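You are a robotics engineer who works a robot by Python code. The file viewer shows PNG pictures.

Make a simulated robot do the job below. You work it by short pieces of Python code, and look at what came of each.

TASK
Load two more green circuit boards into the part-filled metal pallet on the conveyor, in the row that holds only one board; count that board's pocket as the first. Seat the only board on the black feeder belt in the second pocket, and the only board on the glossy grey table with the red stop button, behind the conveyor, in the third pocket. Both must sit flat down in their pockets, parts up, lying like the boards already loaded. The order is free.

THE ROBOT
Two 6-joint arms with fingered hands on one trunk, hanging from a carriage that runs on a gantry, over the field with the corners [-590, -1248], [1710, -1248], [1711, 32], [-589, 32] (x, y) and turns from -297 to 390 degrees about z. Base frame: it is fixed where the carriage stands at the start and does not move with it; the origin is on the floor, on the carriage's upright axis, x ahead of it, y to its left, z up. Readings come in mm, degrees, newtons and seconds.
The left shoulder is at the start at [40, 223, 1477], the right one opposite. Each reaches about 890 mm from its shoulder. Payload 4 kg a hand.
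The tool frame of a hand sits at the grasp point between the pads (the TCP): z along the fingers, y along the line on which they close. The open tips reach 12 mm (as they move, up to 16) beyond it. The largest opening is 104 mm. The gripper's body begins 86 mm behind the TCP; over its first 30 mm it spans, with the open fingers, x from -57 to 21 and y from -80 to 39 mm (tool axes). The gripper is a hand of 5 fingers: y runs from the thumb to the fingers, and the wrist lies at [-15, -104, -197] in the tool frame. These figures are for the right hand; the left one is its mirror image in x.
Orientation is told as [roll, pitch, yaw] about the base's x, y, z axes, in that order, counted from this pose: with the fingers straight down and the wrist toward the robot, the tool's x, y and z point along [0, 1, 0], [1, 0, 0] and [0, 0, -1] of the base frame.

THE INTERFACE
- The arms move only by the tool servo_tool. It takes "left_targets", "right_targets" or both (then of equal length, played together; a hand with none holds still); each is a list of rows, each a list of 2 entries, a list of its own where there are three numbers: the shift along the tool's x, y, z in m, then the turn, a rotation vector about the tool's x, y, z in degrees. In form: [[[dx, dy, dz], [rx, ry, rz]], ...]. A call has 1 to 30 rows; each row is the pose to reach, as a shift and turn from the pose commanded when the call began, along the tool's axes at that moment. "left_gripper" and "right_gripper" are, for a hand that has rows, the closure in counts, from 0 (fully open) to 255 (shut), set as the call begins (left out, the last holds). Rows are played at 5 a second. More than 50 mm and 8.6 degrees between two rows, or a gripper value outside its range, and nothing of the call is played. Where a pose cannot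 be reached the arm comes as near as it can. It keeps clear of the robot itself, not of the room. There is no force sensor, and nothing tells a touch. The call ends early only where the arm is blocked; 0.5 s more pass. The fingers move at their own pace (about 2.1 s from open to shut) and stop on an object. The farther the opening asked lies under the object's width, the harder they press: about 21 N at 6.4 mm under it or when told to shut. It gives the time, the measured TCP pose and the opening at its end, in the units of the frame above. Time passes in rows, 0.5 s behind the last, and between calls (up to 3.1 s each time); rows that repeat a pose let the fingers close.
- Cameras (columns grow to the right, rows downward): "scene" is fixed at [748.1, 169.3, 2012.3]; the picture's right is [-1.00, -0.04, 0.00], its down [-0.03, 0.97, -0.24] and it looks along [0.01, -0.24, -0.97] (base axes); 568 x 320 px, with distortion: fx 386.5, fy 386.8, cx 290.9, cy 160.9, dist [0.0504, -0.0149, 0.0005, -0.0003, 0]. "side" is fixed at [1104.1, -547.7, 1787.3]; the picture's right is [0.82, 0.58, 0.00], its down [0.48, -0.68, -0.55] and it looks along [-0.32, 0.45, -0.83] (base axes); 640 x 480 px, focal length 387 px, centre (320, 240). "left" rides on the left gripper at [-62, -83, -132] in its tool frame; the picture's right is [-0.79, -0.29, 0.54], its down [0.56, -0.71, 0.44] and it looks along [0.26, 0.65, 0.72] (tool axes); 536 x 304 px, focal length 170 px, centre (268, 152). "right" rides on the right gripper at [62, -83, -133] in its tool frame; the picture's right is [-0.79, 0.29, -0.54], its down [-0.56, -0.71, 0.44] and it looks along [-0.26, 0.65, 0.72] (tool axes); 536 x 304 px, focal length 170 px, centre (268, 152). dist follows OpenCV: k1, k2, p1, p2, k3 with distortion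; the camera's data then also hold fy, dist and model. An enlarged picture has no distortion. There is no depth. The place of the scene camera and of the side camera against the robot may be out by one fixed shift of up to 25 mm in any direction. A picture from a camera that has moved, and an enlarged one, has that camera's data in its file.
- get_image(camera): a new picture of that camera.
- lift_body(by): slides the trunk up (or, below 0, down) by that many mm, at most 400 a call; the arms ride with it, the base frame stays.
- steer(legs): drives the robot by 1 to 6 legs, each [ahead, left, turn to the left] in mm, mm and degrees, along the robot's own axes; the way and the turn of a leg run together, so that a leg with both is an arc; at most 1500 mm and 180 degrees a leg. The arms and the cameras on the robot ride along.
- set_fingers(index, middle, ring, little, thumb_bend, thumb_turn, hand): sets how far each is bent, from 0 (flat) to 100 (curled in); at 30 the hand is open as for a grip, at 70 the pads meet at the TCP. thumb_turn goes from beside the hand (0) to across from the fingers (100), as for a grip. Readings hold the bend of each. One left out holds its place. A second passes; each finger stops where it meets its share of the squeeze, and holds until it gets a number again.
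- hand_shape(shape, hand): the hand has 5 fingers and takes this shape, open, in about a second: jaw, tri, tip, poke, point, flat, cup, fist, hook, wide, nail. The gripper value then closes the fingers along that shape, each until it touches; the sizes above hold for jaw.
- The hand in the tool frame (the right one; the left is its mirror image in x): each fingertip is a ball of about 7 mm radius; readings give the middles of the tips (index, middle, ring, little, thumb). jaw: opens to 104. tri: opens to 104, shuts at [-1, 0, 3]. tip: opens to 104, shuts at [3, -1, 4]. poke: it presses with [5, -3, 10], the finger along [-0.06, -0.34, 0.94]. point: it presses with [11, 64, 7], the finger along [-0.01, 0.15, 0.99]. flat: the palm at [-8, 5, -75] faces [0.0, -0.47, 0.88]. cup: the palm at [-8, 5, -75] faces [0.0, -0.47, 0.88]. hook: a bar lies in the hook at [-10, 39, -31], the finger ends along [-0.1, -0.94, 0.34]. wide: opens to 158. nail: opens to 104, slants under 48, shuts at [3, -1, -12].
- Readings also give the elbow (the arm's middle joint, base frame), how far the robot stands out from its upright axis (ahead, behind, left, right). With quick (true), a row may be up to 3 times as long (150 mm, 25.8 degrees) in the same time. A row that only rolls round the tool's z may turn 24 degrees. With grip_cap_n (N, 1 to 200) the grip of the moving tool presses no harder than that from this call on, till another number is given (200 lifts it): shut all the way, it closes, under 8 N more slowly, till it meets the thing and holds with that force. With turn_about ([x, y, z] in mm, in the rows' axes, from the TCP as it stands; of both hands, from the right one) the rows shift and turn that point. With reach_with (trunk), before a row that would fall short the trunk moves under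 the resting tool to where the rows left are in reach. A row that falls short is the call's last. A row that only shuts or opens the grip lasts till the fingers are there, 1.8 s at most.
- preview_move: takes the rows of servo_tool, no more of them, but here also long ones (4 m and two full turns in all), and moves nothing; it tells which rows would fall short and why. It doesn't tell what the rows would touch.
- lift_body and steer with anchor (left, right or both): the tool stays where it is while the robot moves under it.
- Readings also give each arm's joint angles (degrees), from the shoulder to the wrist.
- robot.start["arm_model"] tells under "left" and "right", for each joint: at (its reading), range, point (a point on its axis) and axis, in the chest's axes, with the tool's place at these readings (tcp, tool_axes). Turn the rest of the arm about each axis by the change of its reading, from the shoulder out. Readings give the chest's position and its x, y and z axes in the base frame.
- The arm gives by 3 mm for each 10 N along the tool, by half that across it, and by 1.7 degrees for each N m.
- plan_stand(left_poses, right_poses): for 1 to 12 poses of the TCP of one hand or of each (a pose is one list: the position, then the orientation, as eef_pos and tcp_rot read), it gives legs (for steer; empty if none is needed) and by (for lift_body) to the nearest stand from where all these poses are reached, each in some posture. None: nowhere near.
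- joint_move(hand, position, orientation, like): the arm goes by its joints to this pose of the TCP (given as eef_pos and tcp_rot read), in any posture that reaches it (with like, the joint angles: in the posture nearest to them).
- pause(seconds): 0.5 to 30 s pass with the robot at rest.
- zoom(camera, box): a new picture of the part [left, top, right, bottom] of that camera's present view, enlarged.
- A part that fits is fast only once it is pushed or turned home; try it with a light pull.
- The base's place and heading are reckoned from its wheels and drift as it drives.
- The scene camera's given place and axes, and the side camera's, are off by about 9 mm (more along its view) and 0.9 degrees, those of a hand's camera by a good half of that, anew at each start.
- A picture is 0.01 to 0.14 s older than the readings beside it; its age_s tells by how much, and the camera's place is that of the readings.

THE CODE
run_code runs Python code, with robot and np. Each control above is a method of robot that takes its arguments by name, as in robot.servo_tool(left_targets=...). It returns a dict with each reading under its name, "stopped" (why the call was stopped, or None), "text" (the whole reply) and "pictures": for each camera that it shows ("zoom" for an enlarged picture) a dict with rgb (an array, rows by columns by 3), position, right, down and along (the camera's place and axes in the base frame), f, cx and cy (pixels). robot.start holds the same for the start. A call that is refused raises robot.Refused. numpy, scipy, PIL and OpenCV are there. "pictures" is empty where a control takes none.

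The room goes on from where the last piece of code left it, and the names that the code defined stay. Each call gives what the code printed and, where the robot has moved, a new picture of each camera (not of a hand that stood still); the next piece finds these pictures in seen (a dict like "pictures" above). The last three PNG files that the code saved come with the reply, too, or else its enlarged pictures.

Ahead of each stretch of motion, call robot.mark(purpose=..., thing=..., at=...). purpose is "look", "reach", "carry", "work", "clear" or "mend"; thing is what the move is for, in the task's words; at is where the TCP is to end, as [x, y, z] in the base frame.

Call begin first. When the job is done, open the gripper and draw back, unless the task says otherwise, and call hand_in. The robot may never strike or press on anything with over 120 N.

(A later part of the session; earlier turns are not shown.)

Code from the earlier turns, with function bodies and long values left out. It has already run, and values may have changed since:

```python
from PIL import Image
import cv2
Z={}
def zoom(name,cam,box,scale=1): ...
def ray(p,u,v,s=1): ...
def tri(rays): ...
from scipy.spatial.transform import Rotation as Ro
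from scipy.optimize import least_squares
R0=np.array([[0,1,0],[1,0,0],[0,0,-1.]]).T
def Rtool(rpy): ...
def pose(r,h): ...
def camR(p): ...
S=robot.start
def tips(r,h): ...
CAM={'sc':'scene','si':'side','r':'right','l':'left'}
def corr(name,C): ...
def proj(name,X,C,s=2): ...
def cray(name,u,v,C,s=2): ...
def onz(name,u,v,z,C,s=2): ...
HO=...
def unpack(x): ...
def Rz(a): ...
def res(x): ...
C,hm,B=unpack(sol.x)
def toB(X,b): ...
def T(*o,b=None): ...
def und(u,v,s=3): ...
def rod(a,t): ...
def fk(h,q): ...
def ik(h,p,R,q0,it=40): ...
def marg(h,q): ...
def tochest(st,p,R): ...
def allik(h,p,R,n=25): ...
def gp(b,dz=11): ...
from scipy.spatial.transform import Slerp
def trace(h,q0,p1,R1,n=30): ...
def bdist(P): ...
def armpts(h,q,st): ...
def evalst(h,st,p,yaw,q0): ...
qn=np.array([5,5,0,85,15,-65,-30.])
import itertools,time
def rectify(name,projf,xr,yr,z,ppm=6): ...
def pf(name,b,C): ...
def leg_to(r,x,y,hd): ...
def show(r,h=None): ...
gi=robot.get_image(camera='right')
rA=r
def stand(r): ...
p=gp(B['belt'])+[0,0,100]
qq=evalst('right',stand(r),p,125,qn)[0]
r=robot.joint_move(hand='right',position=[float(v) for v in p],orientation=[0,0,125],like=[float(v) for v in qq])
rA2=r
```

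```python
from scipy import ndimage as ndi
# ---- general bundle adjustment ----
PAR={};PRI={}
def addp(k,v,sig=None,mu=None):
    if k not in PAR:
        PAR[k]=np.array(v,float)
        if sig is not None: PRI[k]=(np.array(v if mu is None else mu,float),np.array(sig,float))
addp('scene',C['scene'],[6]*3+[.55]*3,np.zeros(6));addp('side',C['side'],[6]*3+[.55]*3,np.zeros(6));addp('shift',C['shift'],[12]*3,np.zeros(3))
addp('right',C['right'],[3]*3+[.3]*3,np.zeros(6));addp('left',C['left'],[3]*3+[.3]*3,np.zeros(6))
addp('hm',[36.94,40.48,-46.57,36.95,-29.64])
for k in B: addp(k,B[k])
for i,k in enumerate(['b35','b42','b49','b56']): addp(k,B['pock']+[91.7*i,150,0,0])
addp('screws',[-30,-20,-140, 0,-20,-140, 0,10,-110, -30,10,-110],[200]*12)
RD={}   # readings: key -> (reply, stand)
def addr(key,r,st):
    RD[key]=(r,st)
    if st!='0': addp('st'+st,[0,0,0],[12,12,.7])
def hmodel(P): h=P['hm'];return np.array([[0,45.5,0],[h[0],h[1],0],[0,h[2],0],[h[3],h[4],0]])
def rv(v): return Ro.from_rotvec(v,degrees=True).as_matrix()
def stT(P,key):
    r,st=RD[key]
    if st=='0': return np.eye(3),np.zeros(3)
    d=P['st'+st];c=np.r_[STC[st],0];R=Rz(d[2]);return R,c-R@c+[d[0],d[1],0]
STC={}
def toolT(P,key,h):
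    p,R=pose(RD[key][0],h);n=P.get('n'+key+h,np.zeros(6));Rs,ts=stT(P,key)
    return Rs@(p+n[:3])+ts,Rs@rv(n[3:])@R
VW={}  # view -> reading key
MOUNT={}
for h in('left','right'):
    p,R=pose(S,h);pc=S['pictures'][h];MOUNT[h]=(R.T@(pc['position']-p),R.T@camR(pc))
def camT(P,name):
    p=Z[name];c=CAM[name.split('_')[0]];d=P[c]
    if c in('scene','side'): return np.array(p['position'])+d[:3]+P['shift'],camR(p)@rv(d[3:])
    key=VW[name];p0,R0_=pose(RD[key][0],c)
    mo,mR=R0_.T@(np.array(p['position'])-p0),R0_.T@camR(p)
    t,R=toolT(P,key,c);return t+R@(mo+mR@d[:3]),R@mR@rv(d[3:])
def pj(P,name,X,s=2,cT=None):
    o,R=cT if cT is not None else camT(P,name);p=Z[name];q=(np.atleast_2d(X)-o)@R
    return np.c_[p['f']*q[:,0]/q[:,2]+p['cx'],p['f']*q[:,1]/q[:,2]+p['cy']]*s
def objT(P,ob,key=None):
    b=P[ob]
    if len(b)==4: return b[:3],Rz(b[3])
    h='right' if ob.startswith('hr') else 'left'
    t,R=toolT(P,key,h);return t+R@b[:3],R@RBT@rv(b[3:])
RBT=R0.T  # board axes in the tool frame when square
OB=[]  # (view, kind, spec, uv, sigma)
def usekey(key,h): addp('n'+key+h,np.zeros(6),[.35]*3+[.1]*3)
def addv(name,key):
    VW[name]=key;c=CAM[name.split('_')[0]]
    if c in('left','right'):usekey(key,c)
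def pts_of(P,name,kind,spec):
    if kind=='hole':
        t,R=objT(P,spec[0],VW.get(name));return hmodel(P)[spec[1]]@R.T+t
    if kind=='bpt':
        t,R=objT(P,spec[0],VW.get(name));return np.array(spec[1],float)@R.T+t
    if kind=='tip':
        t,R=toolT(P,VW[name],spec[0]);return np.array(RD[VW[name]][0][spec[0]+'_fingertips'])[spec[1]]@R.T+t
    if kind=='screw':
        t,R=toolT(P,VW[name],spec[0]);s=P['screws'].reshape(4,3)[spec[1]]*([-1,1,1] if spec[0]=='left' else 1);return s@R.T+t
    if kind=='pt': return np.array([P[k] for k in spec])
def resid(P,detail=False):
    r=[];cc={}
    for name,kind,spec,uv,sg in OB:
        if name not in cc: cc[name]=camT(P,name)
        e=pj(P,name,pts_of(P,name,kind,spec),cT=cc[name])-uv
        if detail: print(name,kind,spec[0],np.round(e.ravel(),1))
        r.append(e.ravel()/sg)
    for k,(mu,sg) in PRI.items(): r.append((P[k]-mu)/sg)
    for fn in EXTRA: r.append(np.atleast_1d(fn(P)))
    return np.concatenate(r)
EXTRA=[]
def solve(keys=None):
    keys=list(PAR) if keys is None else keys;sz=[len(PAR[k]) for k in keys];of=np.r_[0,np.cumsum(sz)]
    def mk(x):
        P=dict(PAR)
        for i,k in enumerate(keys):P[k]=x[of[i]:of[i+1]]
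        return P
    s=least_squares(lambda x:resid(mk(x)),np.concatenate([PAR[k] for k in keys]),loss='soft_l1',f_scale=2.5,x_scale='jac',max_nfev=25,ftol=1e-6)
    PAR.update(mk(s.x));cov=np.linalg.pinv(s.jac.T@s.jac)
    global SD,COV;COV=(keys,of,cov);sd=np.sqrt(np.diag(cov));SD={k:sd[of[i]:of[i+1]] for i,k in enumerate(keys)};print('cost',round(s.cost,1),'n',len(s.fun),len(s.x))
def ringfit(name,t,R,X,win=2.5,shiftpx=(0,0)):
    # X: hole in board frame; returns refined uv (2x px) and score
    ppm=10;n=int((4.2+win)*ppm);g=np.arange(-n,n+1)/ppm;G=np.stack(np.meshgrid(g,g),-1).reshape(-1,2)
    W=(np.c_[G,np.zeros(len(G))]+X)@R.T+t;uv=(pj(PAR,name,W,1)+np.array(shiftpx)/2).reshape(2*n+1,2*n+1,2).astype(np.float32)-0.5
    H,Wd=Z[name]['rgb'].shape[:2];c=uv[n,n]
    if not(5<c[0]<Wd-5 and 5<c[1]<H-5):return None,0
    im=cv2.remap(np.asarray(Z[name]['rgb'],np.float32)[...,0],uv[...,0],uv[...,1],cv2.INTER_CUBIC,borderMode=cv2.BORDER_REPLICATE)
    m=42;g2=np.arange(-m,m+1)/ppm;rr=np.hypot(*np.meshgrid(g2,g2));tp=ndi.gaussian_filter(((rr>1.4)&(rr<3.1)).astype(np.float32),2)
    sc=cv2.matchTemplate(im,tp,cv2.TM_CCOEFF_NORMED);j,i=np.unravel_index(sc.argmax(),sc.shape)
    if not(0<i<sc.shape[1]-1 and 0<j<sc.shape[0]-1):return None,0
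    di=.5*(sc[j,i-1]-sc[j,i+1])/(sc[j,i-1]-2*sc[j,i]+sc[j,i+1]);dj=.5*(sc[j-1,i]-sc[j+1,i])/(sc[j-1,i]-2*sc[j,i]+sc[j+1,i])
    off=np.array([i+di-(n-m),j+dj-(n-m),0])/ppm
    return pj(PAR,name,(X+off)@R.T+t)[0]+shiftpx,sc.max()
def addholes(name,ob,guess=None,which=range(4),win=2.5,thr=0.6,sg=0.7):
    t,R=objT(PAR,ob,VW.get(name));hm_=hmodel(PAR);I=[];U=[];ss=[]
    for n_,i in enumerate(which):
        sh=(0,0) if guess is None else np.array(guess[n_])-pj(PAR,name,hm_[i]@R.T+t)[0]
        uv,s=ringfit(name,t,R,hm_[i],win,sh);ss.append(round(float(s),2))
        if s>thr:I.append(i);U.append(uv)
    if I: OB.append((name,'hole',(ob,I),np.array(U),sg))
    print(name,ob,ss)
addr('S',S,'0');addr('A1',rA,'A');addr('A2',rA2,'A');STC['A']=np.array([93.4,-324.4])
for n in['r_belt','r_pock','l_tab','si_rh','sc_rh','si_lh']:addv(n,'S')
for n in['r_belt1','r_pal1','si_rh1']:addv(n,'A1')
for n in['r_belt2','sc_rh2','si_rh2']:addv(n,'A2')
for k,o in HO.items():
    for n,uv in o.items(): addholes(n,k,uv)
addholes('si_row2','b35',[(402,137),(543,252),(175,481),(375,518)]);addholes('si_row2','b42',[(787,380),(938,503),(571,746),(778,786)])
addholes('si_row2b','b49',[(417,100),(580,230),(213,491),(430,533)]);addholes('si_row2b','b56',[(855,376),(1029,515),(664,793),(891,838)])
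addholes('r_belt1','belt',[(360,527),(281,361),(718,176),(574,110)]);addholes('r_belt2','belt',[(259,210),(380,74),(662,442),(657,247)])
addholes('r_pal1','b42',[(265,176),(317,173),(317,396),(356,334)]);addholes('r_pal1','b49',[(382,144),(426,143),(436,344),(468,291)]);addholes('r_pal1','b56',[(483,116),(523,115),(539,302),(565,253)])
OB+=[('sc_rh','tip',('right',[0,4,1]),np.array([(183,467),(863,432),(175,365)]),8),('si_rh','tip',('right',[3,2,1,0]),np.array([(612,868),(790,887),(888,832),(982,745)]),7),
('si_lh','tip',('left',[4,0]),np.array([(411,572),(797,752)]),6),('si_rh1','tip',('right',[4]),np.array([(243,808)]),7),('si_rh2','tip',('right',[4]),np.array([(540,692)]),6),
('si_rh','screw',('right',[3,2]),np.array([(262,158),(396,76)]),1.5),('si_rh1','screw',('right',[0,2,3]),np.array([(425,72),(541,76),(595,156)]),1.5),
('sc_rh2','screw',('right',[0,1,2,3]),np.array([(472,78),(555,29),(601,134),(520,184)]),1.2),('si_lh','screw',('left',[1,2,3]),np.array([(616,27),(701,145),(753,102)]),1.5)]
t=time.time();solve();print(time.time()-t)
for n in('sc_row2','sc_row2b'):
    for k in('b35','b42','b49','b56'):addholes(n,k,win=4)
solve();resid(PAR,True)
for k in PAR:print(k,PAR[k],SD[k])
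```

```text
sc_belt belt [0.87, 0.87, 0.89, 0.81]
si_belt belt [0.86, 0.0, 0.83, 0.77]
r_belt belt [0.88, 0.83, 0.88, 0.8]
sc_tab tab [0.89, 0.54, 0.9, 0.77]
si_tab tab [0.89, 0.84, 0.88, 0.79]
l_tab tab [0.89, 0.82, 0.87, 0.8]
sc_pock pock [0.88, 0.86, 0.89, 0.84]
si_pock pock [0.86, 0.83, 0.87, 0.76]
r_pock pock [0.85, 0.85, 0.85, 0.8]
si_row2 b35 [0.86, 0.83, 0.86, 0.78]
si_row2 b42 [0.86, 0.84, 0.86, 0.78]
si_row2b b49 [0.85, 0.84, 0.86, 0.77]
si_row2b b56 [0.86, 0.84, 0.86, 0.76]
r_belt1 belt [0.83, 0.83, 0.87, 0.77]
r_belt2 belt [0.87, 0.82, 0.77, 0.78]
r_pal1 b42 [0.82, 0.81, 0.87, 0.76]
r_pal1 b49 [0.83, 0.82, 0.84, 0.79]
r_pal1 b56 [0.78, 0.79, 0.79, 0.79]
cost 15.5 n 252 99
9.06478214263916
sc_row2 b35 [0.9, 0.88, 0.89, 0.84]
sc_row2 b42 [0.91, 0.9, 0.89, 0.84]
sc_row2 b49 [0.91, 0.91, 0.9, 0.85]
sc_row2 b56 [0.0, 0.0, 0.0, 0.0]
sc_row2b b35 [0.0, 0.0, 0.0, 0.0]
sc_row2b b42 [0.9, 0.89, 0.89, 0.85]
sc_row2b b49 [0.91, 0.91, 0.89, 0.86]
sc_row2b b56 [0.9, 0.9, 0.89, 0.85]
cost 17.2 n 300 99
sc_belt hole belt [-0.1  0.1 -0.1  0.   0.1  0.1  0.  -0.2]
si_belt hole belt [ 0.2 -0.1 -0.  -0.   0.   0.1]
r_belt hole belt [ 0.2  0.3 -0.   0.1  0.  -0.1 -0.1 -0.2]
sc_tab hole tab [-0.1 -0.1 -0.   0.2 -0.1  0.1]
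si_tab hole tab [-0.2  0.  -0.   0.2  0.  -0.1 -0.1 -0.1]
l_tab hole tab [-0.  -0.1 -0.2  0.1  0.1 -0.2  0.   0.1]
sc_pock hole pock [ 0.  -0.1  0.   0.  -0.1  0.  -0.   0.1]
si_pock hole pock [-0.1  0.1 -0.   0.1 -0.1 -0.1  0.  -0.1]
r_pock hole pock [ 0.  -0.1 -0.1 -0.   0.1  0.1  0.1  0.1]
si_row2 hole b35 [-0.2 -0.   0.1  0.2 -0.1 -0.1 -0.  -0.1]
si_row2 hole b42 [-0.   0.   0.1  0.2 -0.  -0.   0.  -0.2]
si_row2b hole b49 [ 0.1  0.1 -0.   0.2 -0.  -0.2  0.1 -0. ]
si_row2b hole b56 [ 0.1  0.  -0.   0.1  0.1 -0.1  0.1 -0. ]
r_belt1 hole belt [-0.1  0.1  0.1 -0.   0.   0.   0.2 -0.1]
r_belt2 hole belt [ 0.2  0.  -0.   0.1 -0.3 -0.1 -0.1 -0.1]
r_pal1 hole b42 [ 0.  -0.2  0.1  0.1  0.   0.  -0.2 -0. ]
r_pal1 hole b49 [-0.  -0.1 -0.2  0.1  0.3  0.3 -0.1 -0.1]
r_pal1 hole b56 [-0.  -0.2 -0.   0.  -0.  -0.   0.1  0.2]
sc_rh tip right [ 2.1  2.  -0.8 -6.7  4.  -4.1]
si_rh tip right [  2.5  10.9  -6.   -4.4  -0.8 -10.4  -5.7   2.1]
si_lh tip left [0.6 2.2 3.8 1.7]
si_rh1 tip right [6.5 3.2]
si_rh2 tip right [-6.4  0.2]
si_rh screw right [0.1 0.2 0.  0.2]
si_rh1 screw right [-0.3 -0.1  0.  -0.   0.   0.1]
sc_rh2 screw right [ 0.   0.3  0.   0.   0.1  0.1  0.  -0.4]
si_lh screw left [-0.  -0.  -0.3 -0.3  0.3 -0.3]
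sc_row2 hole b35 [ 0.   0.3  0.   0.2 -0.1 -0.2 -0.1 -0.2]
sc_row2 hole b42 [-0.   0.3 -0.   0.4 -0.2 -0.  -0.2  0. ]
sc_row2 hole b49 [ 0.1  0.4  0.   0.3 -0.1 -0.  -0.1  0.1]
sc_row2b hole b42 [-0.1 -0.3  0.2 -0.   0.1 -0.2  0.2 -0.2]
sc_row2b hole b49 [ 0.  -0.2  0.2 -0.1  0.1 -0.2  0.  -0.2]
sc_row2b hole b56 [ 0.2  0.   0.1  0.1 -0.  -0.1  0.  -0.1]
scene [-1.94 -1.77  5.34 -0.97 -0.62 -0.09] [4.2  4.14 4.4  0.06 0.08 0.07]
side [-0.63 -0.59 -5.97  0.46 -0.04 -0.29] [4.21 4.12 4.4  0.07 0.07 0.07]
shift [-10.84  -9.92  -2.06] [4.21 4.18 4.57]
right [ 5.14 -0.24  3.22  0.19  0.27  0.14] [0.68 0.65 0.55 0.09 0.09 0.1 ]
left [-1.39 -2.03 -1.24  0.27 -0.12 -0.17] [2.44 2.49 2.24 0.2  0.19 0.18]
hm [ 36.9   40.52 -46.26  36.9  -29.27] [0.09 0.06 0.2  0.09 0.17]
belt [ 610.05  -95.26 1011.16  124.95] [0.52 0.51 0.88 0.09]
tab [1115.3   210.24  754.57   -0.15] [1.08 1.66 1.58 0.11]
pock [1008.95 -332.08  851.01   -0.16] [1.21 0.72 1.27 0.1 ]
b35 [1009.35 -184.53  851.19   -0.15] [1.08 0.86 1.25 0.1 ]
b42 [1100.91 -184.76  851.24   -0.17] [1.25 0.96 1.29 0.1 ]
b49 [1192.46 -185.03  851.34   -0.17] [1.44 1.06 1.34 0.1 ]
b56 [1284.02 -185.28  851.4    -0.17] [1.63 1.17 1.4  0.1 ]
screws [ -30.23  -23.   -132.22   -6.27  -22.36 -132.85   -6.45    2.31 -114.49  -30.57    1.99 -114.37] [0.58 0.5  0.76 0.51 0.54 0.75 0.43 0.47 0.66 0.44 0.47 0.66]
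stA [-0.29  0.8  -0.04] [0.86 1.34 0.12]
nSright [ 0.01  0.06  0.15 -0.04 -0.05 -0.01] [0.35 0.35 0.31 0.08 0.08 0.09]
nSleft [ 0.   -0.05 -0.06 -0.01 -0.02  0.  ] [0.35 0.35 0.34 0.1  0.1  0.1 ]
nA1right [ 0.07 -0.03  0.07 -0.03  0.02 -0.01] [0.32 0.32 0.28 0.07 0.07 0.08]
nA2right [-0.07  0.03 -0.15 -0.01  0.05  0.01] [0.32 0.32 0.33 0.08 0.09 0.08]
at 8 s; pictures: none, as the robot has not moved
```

```python
def toread(key,p,R):
    Rs,ts=stT(PAR,key);return Rs.T@(np.array(p)-ts),Rs.T@R
def rows_for(r,h,way,vmax=40,wmax=7,minrows=1,ease=True):
    # way: list of (p,R) in reading coordinates; polyline sampled with an ease-in/out
    p0,Rr=pose(r,h);Ps=[p0]+[np.array(w[0],float) for w in way];Rs=[Rr]+[w[1] for w in way]
    seg=[max(np.linalg.norm(Ps[i+1]-Ps[i])/vmax,np.degrees(Ro.from_matrix(Rs[i].T@Rs[i+1]).magnitude())/wmax,1e-3) for i in range(len(way))]
    cum=np.r_[0,np.cumsum(seg)];n=max(minrows,int(np.ceil(cum[-1]*(1.25 if ease else 1))))
    u=np.arange(1,n+1)/n
    if ease and n>2:
        a=.2;u=np.where(u<a,u*u/(2*a*(1-a)),np.where(u>1-a,1-(1-u)**2/(2*a*(1-a)),(u-a/2)/(1-a)))
    s=np.clip(u*cum[-1],0,cum[-1]);sl=Slerp(cum,Ro.from_matrix(Rs));rows=[]
    for si in s:
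        p=np.array([np.interp(si,cum,np.array(Ps)[:,k]) for k in range(3)]);R=sl(si).as_matrix()
        rows.append([(Rr.T@(p-p0)/1000).tolist(),Ro.from_matrix(Rr.T@R).as_rotvec(degrees=True).tolist()])
    return rows
def move(h,way,grip=None,cap=None,**kw):
    global r
    a={h+'_targets':rows_for(r,h,way,**kw)}
    if grip is not None:a[h+'_gripper']=int(grip)
    if cap is not None:a['grip_cap_n']=cap
    r=robot.servo_tool(**a);show(r,h);return r
def board_in_tool(ob,key,h):
    t,R=toolT(PAR,key,h);bt,bR=objT(PAR,ob,key);return R.T@(bt-t),Ro.from_matrix(RBT.T@R.T@bR).as_rotvec(degrees=True)
print(board_in_tool('belt','A2','right'))
bb=PAR['belt'];g=bb[:3]+Rz(bb[3])@[-20.1,-2,12+30]
move('right',[toread('A2',g,Rtool([0,0,bb[3]]))],grip=158,vmax=14,minrows=6)
```

```text
(array([  0.66,  19.41, 109.46]), array([ 0.15, -0.08, -0.03]))
stopped None clock 10.2 base [93.4, -324.4, 59.3] chest [95.2, -328.4, 1474.4]
right [621.5, -110.3, 1053.9] [0.2, -0.1, 124.9] w 39.4 q [8.5, 34.4, 0.0, 103.7, 67.3, -88.0, -52.5] elbow [512.3, -447.2, 1198.9]
  tips [[8.3, 25.5, 3.4], [-10.2, 26.5, 2.6], [-25.5, -6.3, -55.8], [-42.2, -10.5, -61.7], [1.1, -24.6, 2.3]] [56.0, 56.0, 95.0, 96.0, 56.0, 100.0]
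at 10 s; pictures: scene, right, side
```

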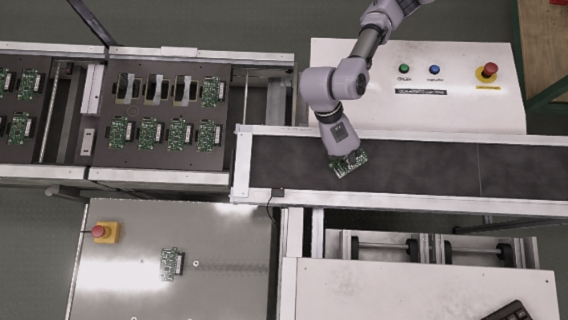

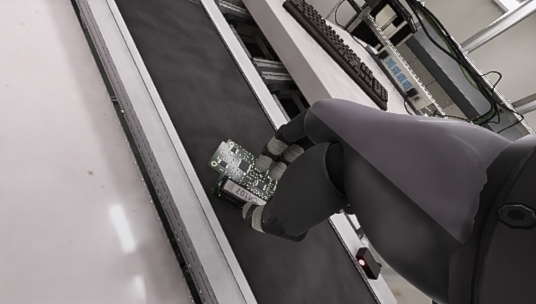

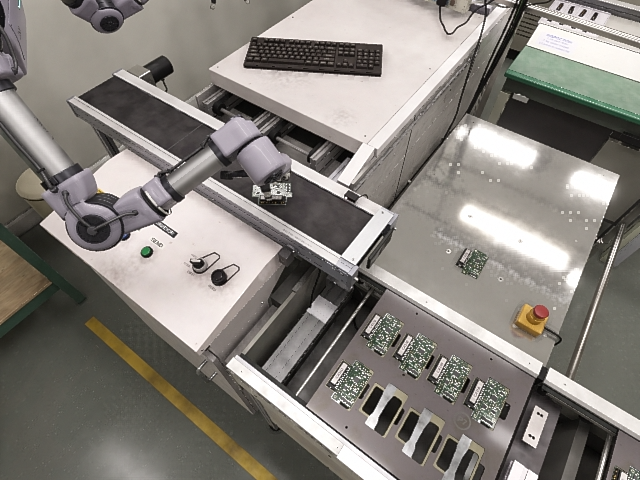

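```python
addr('A3',r,'A')
zoom('r_belt3','right',[195,130,315,230],2);addv('r_belt3','A3')
zoom('sc_rh3','scene',[301,110,395,185],2);addv('sc_rh3','A3')
zoom('si_rh3','side',[220,153,326,233],2);addv('si_rh3','A3')
addholes('r_belt3','belt')
print(pj(PAR,'sc_rh3',pts_of(PAR,'sc_rh3','screw',('right',[0,1,2,3]))))
print(pj(PAR,'si_rh3',pts_of(PAR,'si_rh3','tip',('right',[0,1,4]))))
print(pj(PAR,'r_belt3',pts_of(PAR,'r_belt3','tip',('right',[0,1,4]))))
```

```text
r_belt3 518.0 307.5 66.9 (304, 536, 3)
sc_rh3 1647.2 41.5 216.5 (319, 568, 3)
si_rh3 2319.9 602.0 522.0 (480, 640, 3)
r_belt3 belt [0.9, 0.75, 0.07, 0.0]
[[441.95 166.43]
 [518.94 120.6 ]
 [562.53 216.54]
 [487.16 262.66]]
[[576.06 355.81]
 [664.06 350.82]
 [589.19 536.31]]
[[574.22 194.45]
 [662.59 245.54]
 [509.15 483.7 ]]
at 10 s; pictures: r_belt3.png, sc_rh3.png, si_rh3.png
```

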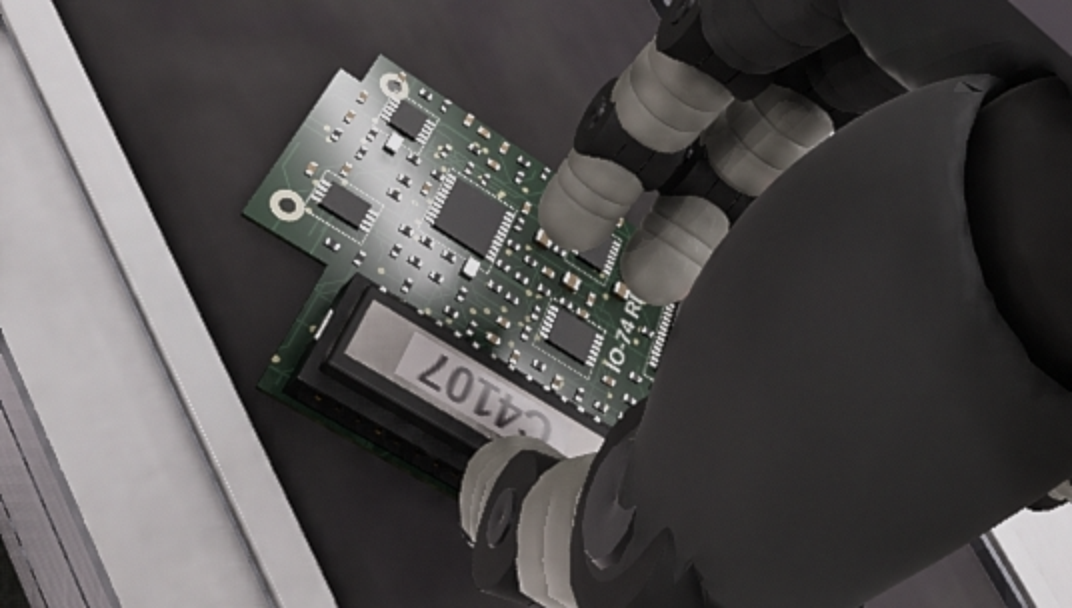

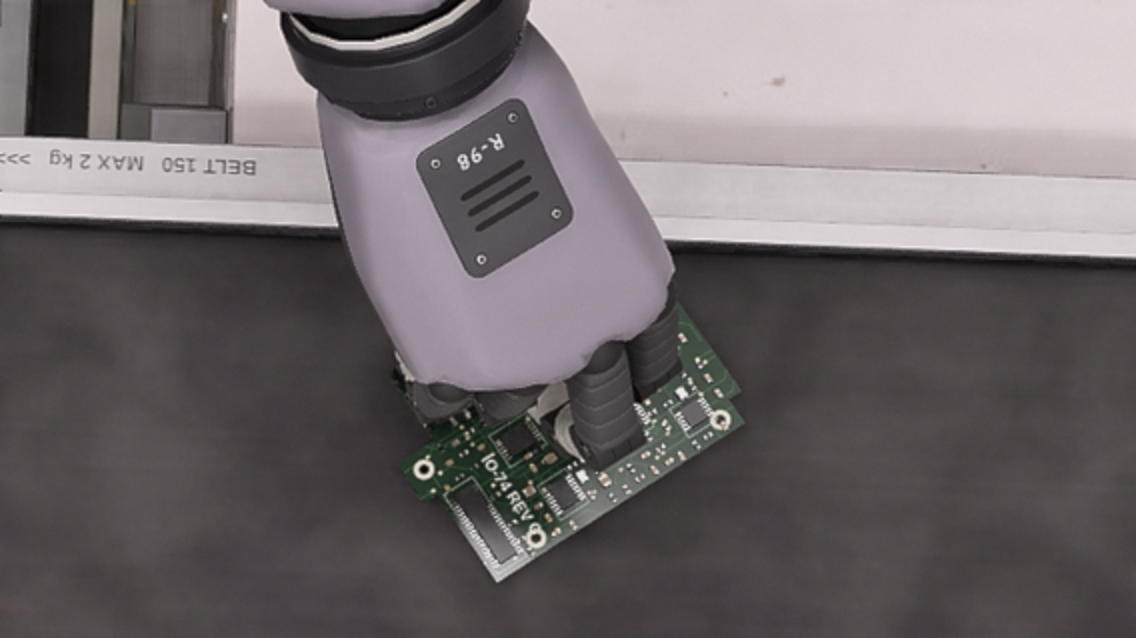

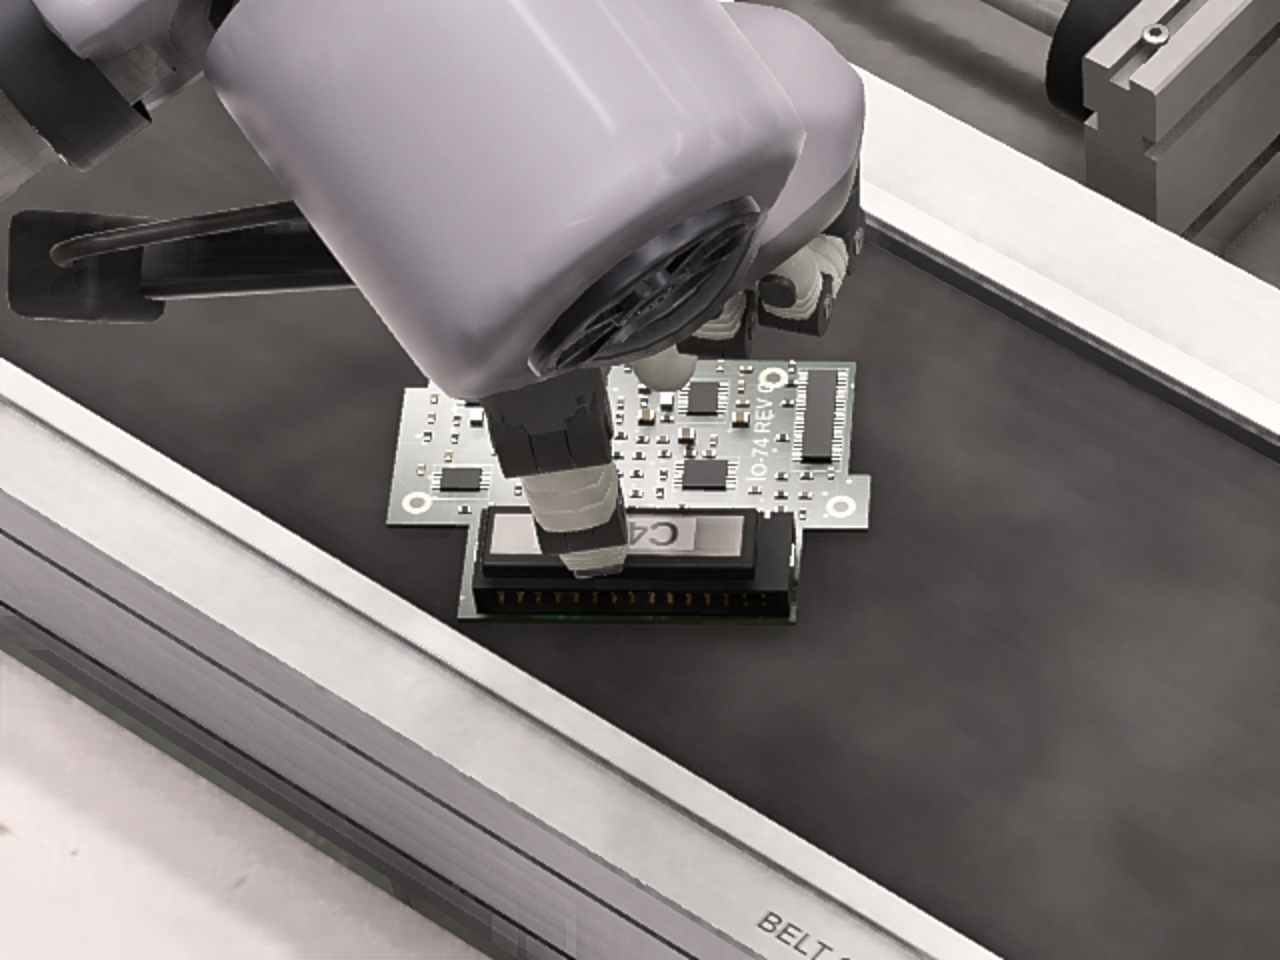

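```python
def tool_from_pic(name,h):
    p=Z[name];mo,mR=MOUNT[h];R=camR(p)@mR.T;t=np.array(p['position'])-R@mo
    return t,Ro.from_matrix(R@R0.T).as_euler('xyz',degrees=True)
for n,k in[('r_belt1','A1'),('r_belt2','A2'),('r_belt3','A3')]:
    print(n,tool_from_pic(n,'right'),RD[k][0]['right_eef_pos'],RD[k][0]['right_tcp_rot'])
print(MOUNT)
print(pj(PAR,'r_belt3',pts_of(PAR,'r_belt3','hole',('belt',[0,1]))),OB[-1])
```

```text
r_belt1 (array([ 616.44,  -25.41, 1284.37]), array([-0.05, -0.01, 59.36])) [615.6, -25.5, 1284.5] [0.0, 0.0, 59.3]
r_belt2 (array([ 622.74, -109.93, 1122.37]), array([ -0.3 ,   0.04, 125.18])) [621.6, -111.3, 1120.8] [-0.2, 0.1, 125.0]
r_belt3 (array([ 624.69, -110.13, 1053.36]), array([  0.22,  -0.28, 125.04])) [621.5, -110.3, 1053.9] [0.2, -0.1, 124.9]
{'left': (array([ -62.31,  -83.26, -132.45]), array([[-0.79,  0.56,  0.26],
       [-0.29, -0.71,  0.65],
       [ 0.54,  0.43,  0.72]])), 'right': (array([  61.94,  -82.29, -131.2 ]), array([[-0.79, -0.56, -0.26],
       [ 0.29, -0.71,  0.65],
       [-0.54,  0.44,  0.72]]))}
[[286.05 197.62]
 [393.32  79.  ]] ('r_belt3', 'hole', ('belt', [0, 1]), array([[287.37, 205.34],
       [394.43,  86.42]]), 0.7)
at 10 s; pictures: none, as the robot has not moved
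```

```python
Mx=np.diag([-1,1,1.])
mRr=Ro.from_matrix([MOUNT['right'][1],Mx@MOUNT['left'][1]@Mx]).mean().as_matrix()
NM={'right':(np.array([62,-83,-132.5]),mRr),'left':(np.array([-62,-83,-132.5]),Mx@mRr@Mx)}
TP={}
def settp(key,h,name=None):
    p,R=pose(RD[key][0],h)
    if name:
        mo,mR=NM[h];R2=camR(Z[name])@mR.T;Rm=Ro.from_matrix([R,R2]).mean().as_matrix();p2=np.array(Z[name]['position'])-Rm@mo
        print(key,h,'cam-read',p2-p,Ro.from_matrix(R2@R.T).as_rotvec(degrees=True));p,R=(p+p2)/2,Rm
    TP[key,h]=(p,R);k='n'+key+h
    PAR.setdefault(k,np.zeros(6));PRI[k]=(np.zeros(6),np.array([.7]*3+[.1]*3)*(1 if name else 1.4))
def toolT(P,key,h):
    p,R=TP[key,h];n=P['n'+key+h];Rs,ts=stT(P,key)
    return Rs@(p+n[:3])+ts,Rs@rv(n[3:])@R
def camT(P,name):
    p=Z[name];c=CAM[name.split('_')[0]];d=P[c]
    if c in('scene','side'):
        if 'R' not in p:p['R']=camR(p)
        return np.array(p['position'])+d[:3]+P['shift'],p['R']@rv(d[3:])
    mo,mR=NM[c];t,R=toolT(P,VW[name],c);return t+R@(mo+mR@d[:3]),R@mR@rv(d[3:])
def addv(name,key):
    VW[name]=key;c=CAM[name.split('_')[0]]
    if c in('left','right') and (key,c) not in TP: settp(key,c,name)
for k,h,n in[('S','right','r_belt'),('S','left','l_tab'),('A1','right','r_belt1'),('A2','right','r_belt2'),('A3','right','r_belt3')]:settp(k,h,n)
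OB+=[('sc_rh3','screw',('right',[0,1,2,3]),np.array([(435.5,163),(513,118),(556.5,213),(481.5,259.5)]),1.0),
('r_belt3','tip',('right',[0,1]),np.array([(581,204),(667,258)]),8),('si_rh3','tip',('right',[1]),np.array([(663,357)]),5)]
OB[:]=[(n,k,s,u,(0.4 if k=='hole' else 0.7 if k=='screw' else sg)) for n,k,s,u,sg in OB]
solve()
for k in PAR:print(k,PAR[k],SD[k])
print(board_in_tool('belt','A3','right'))
for o in OB[-4:]:print(o[:3],pj(PAR,o[0],pts_of(PAR,*o[:3]))-o[3])
```

```text
S right cam-read [ 0.78 -0.04 -1.27] [ 0.01 -0.05  0.01]
S left cam-read [-0.33 -0.3  -0.08] [0.01 0.05 0.02]
A1 right cam-read [ 1.24  0.71 -1.43] [ 0.03 -0.07  0.07]
A2 right cam-read [0.83 1.9  0.2 ] [ 0.14 -0.01  0.19]
A3 right cam-read [ 3.03  0.67 -1.92] [0.17 0.15 0.16]
cost 24.9 n 324 105
scene [-3.03 -1.32  5.26 -0.93 -0.64 -0.2 ] [4.19 4.11 4.38 0.04 0.06 0.08]
side [ 0.63 -0.77 -5.71  0.42 -0.15 -0.34] [4.2  4.11 4.36 0.05 0.06 0.07]
shift [-9.88 -8.69 -1.5 ] [4.22 4.16 4.56]
right [5.49 0.13 4.28 0.25 0.24 0.08] [0.52 0.51 0.55 0.08 0.08 0.1 ]
left [-1.69 -1.19 -2.05  0.12 -0.14 -0.22] [2.26 2.23 1.83 0.18 0.17 0.15]
hm [ 36.98  40.5  -46.45  36.98 -29.44] [0.08 0.03 0.2  0.08 0.16]
belt [ 609.97  -95.11 1010.03  125.05] [0.7  0.72 0.76 0.09]
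tab [1115.69  211.92  752.25   -0.04] [1.2  1.67 1.31 0.1 ]
pock [1010.16 -331.64  849.46   -0.05] [1.28 1.03 1.09 0.1 ]
b35 [1010.29 -183.79  849.53   -0.04] [1.16 1.07 1.07 0.1 ]
b42 [1102.04 -183.84  849.54   -0.05] [1.31 1.18 1.1  0.09]
b49 [1193.8  -183.94  849.59   -0.05] [1.48 1.3  1.13 0.09]
b56 [1285.56 -184.02  849.6    -0.05] [1.65 1.41 1.17 0.09]
screws [ -30.22  -23.11 -132.65   -6.2   -22.37 -133.21   -6.36    2.23 -114.82  -30.51    1.9  -114.7 ] [0.44 0.44 0.63 0.41 0.45 0.61 0.38 0.43 0.58 0.4  0.43 0.58]
stA [-0.09  0.22  0.04] [1.01 1.39 0.12]
nSright [-0.18  0.24  0.28 -0.02 -0.03  0.01] [0.68 0.69 0.45 0.07 0.07 0.09]
nSleft [ 0.21 -0.21 -0.57 -0.01  0.    0.02] [0.68 0.69 0.62 0.09 0.09 0.1 ]
nA1right [-0.07  0.34  0.11 -0.03  0.04 -0.04] [0.5  0.52 0.4  0.07 0.07 0.07]
nA2right [ 0.06  0.18 -0.03  0.05 -0.02  0.01] [0.43 0.45 0.44 0.07 0.06 0.07]
nA3right [ 0.02 -0.54  0.19  0.01  0.07  0.03] [0.44 0.46 0.51 0.09 0.07 0.09]
(array([ 1.79, 19.31, 43.2 ]), array([-0.26,  0.26,  0.  ]))
('r_belt3', 'hole', ('belt', [0, 1])) [[ 0.06  0.1 ]
 [-0.07 -0.17]]
('sc_rh3', 'screw', ('right', [0, 1, 2, 3])) [[ 0.24  0.23]
 [-0.1  -0.38]
 [ 0.2   0.26]
 [-0.09 -0.07]]
('r_belt3', 'tip', ('right', [0, 1])) [[-2.77  5.88]
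 [-0.62  2.43]]
('si_rh3', 'tip', ('right', [1])) [[ 4.61 -3.31]]
at 10 s; pictures: none, as the robot has not moved
```

```python
def relmove(h,dp,dr=(0,0,0),n=4,grip=None,cap=None,hold=0):
    global r
    u=np.arange(1,n+1)/n
    if n>2:u=np.sin(u*np.pi/2)**1.5
    rows=[[(np.array(dp,float)*ui/1000).tolist(),(np.array(dr,float)*ui).tolist()] for ui in u];rows+=[rows[-1]]*hold
    a={h+'_targets':rows}
    if grip is not None:a[h+'_gripper']=int(grip)
    if cap is not None:a['grip_cap_n']=cap
    r=robot.servo_tool(**a);show(r,h);return r
def delta(ob,key,h,want_t):
    # tool-frame shift and turn that brings the object square, at want_t in the tool frame
    t,R=toolT(PAR,key,h);bt,bR=objT(PAR,ob,key);Rn=bR@RBT.T;tn=bt-Rn@np.array(want_t,float)
    return R.T@(tn-t),Ro.from_matrix(R.T@Rn).as_rotvec(degrees=True)
dp,dr=delta('belt','A3','right',[1,20.2,11.8]);print(dp,dr)
relmove('right',dp,dr,n=5,grip=172)
addr('A4',r,'A');zoom('r_belt4','right',[195,110,315,220],2);addv('r_belt4','A4')
addholes('r_belt4','belt',which=[0,1],win=3.5,sg=.4)
solve(['nA4right']);print(board_in_tool('belt','A4','right'))
```

```text
[ 0.85 -0.83 31.3 ] [ 0.26 -0.26 -0.  ]
stopped None clock 11.4 base [93.4, -324.4, 59.3] chest [95.2, -328.3, 1474.5]
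right [623.6, -111.0, 1023.8] [-0.1, 0.0, 124.9] w 32.6 q [7.7, 31.9, 0.0, 100.2, 64.5, -86.3, -56.6] elbow [498.0, -442.0, 1190.6]
  tips [[8.2, 24.0, 3.6], [-9.6, 22.9, 4.4], [-25.5, -6.3, -55.8], [-42.2, -10.5, -61.7], [-0.1, -25.2, 2.6]] [57.0, 57.0, 95.0, 96.0, 58.0, 100.0]
r_belt4 470.9 303.9 116.1 (304, 536, 3)
A4 right cam-read [ 0.32  0.56 -0.05] [ 0.15 -0.09  0.26]
r_belt4 belt [0.73, 0.85]
cost 25.2 n 334 6
(array([ 2.39, 20.45, 13.85]), array([ 0.18,  0.05, -0.03]))
at 11 s; pictures: scene, right, side, r_belt4.png
```

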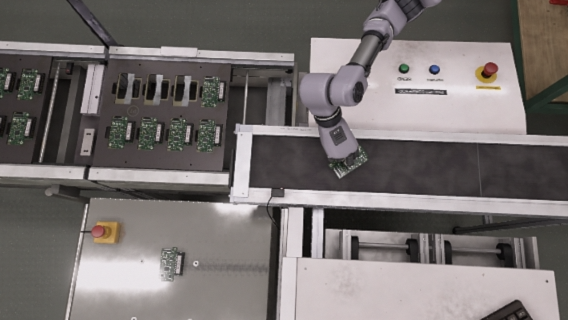

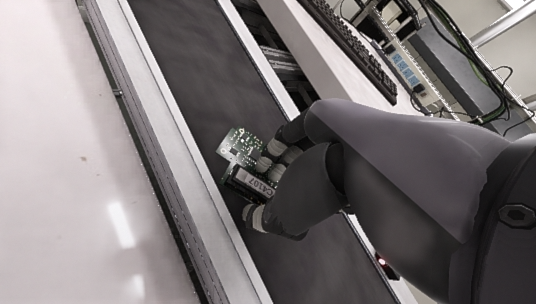

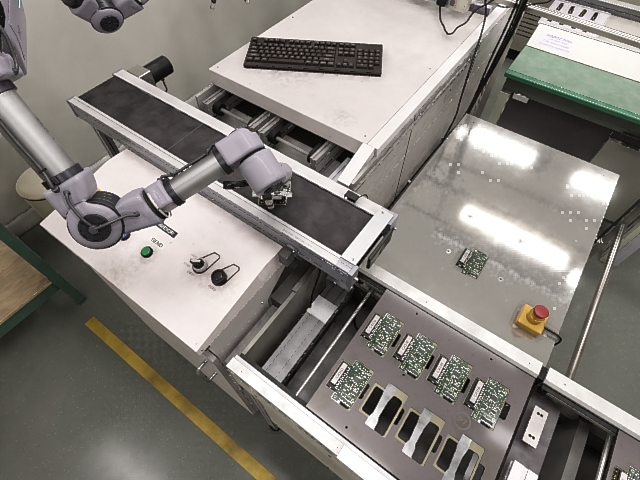

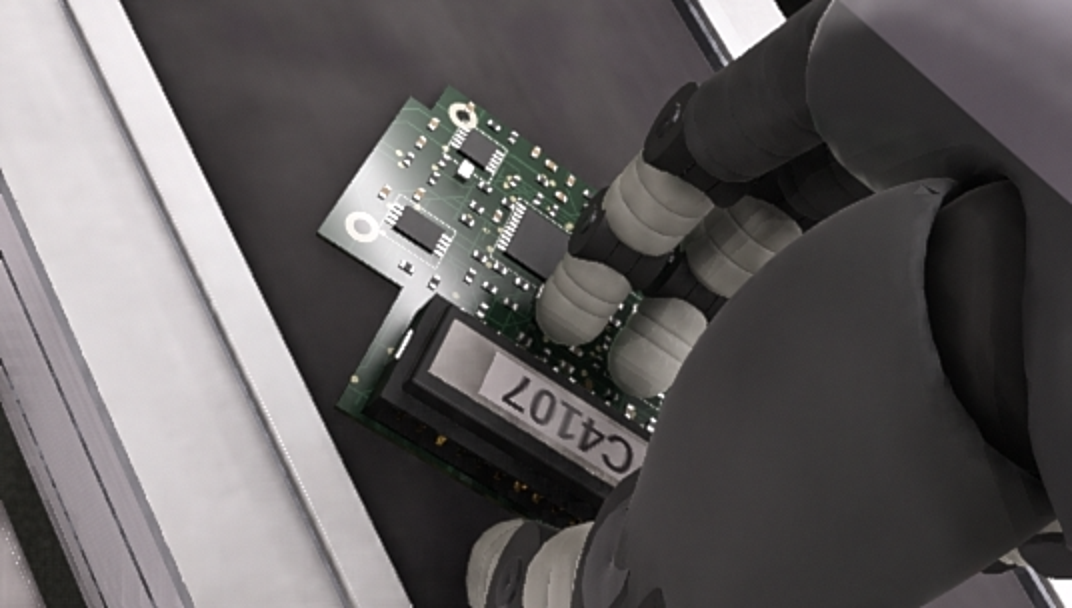

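```python
def rectv(name,t,R,xr,yr,z,ppm=10,ch=None):
    xs=np.arange(xr[0],xr[1]+1e-6,1/ppm);ys=np.arange(yr[0],yr[1]+1e-6,1/ppm)
    G=np.stack(np.meshgrid(xs,ys),-1).reshape(-1,2);X=np.c_[G,np.full(len(G),z)]@R.T+t
    uv=pj(PAR,name,X,1).reshape(len(ys),len(xs),2).astype(np.float32)-0.5
    im=np.asarray(Z[name]['rgb'],np.float32)
    return cv2.remap(im,uv[...,0],uv[...,1],cv2.INTER_CUBIC),xs,ys
t_,R_=objT(PAR,'belt')
ims=[rectv(n,t_,R_,(-36,46),(-56,56),0,7)[0][::-1] for n in('r_belt','r_belt2','r_belt4')]
Image.fromarray(np.clip(np.hstack(ims),0,255).astype(np.uint8)).save('rect.png')
zoom('sc_rh4','scene',[301,110,395,185],2);addv('sc_rh4','A4')
print(pj(PAR,'sc_rh4',pts_of(PAR,'sc_rh4','screw',('right',[0,1,2,3]))))
```

```text
sc_rh4 1647.2 41.5 216.5 (319, 568, 3)
[[426.72 193.41]
 [501.38 149.34]
 [543.42 241.67]
 [470.56 286.33]]
at 11 s; pictures: rect.png, sc_rh4.png
```

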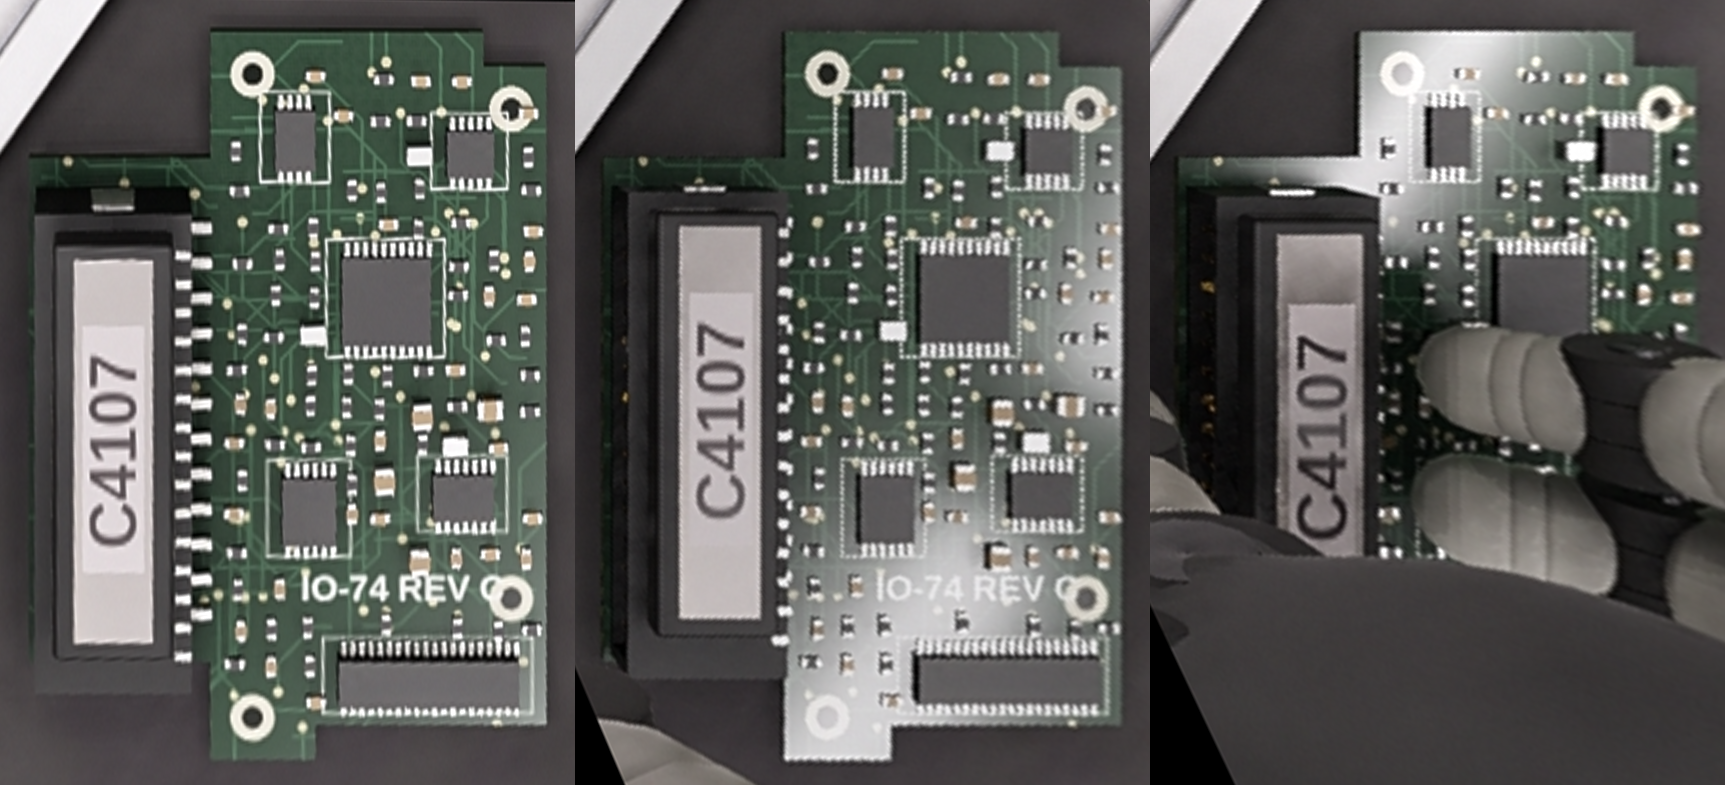

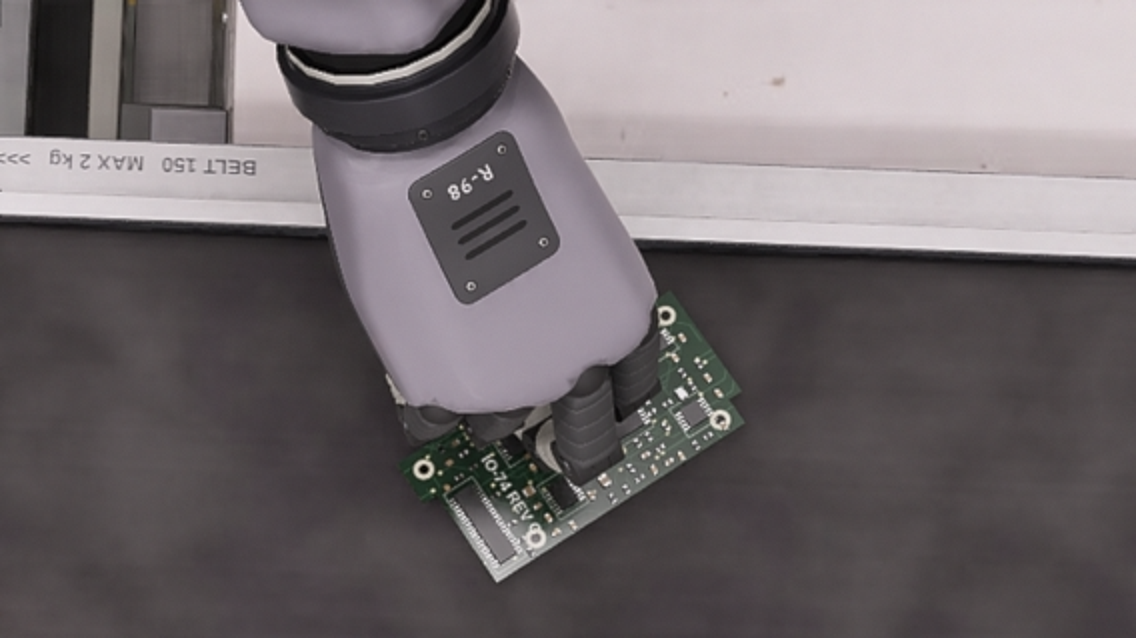

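```python
OB.append(('sc_rh4','screw',('right',[0,1,2,3]),np.array([(427,194),(502,149.5),(543.7,242),(471,286.5)]),0.7))
relmove('right',[0.5,0.3,1.8],n=1,hold=5,grip=255,cap=15)
addr('A5',r,'A');zoom('r_belt5','right',[195,110,315,220],2);addv('r_belt5','A5')
zoom('sc_rh5','scene',[301,110,395,185],2);addv('sc_rh5','A5')
zoom('si_rh5','side',[220,153,326,233],2);addv('si_rh5','A5')
```

```text
stopped None clock 13.1 base [93.4, -324.4, 59.3] chest [95.4, -328.1, 1474.4]
right [622.7, -109.9, 1024.2] [-0.1, -0.4, 124.9] w 15.2 q [7.7, 31.9, 0.0, 100.1, 64.9, -86.0, -56.6] elbow [498.0, -442.0, 1190.6]
  tips [[7.3, 15.2, 3.6], [-10.5, 14.3, 3.9], [-25.9, -6.4, -57.1], [-42.5, -8.7, -64.7], [-0.2, -16.2, 2.6]] [64.0, 64.0, 97.0, 98.0, 64.0, 100.0]
r_belt5 470.9 303.9 116.1 (304, 536, 3)
A5 right cam-read [ 1.86  0.29 -0.59] [ 0.13 -0.06  0.15]
sc_rh5 1647.2 41.5 216.5 (319, 568, 3)
si_rh5 2319.9 602.0 522.0 (480, 640, 3)
at 13 s; pictures: scene, right, side, r_belt5.png, sc_rh5.png, si_rh5.png
```

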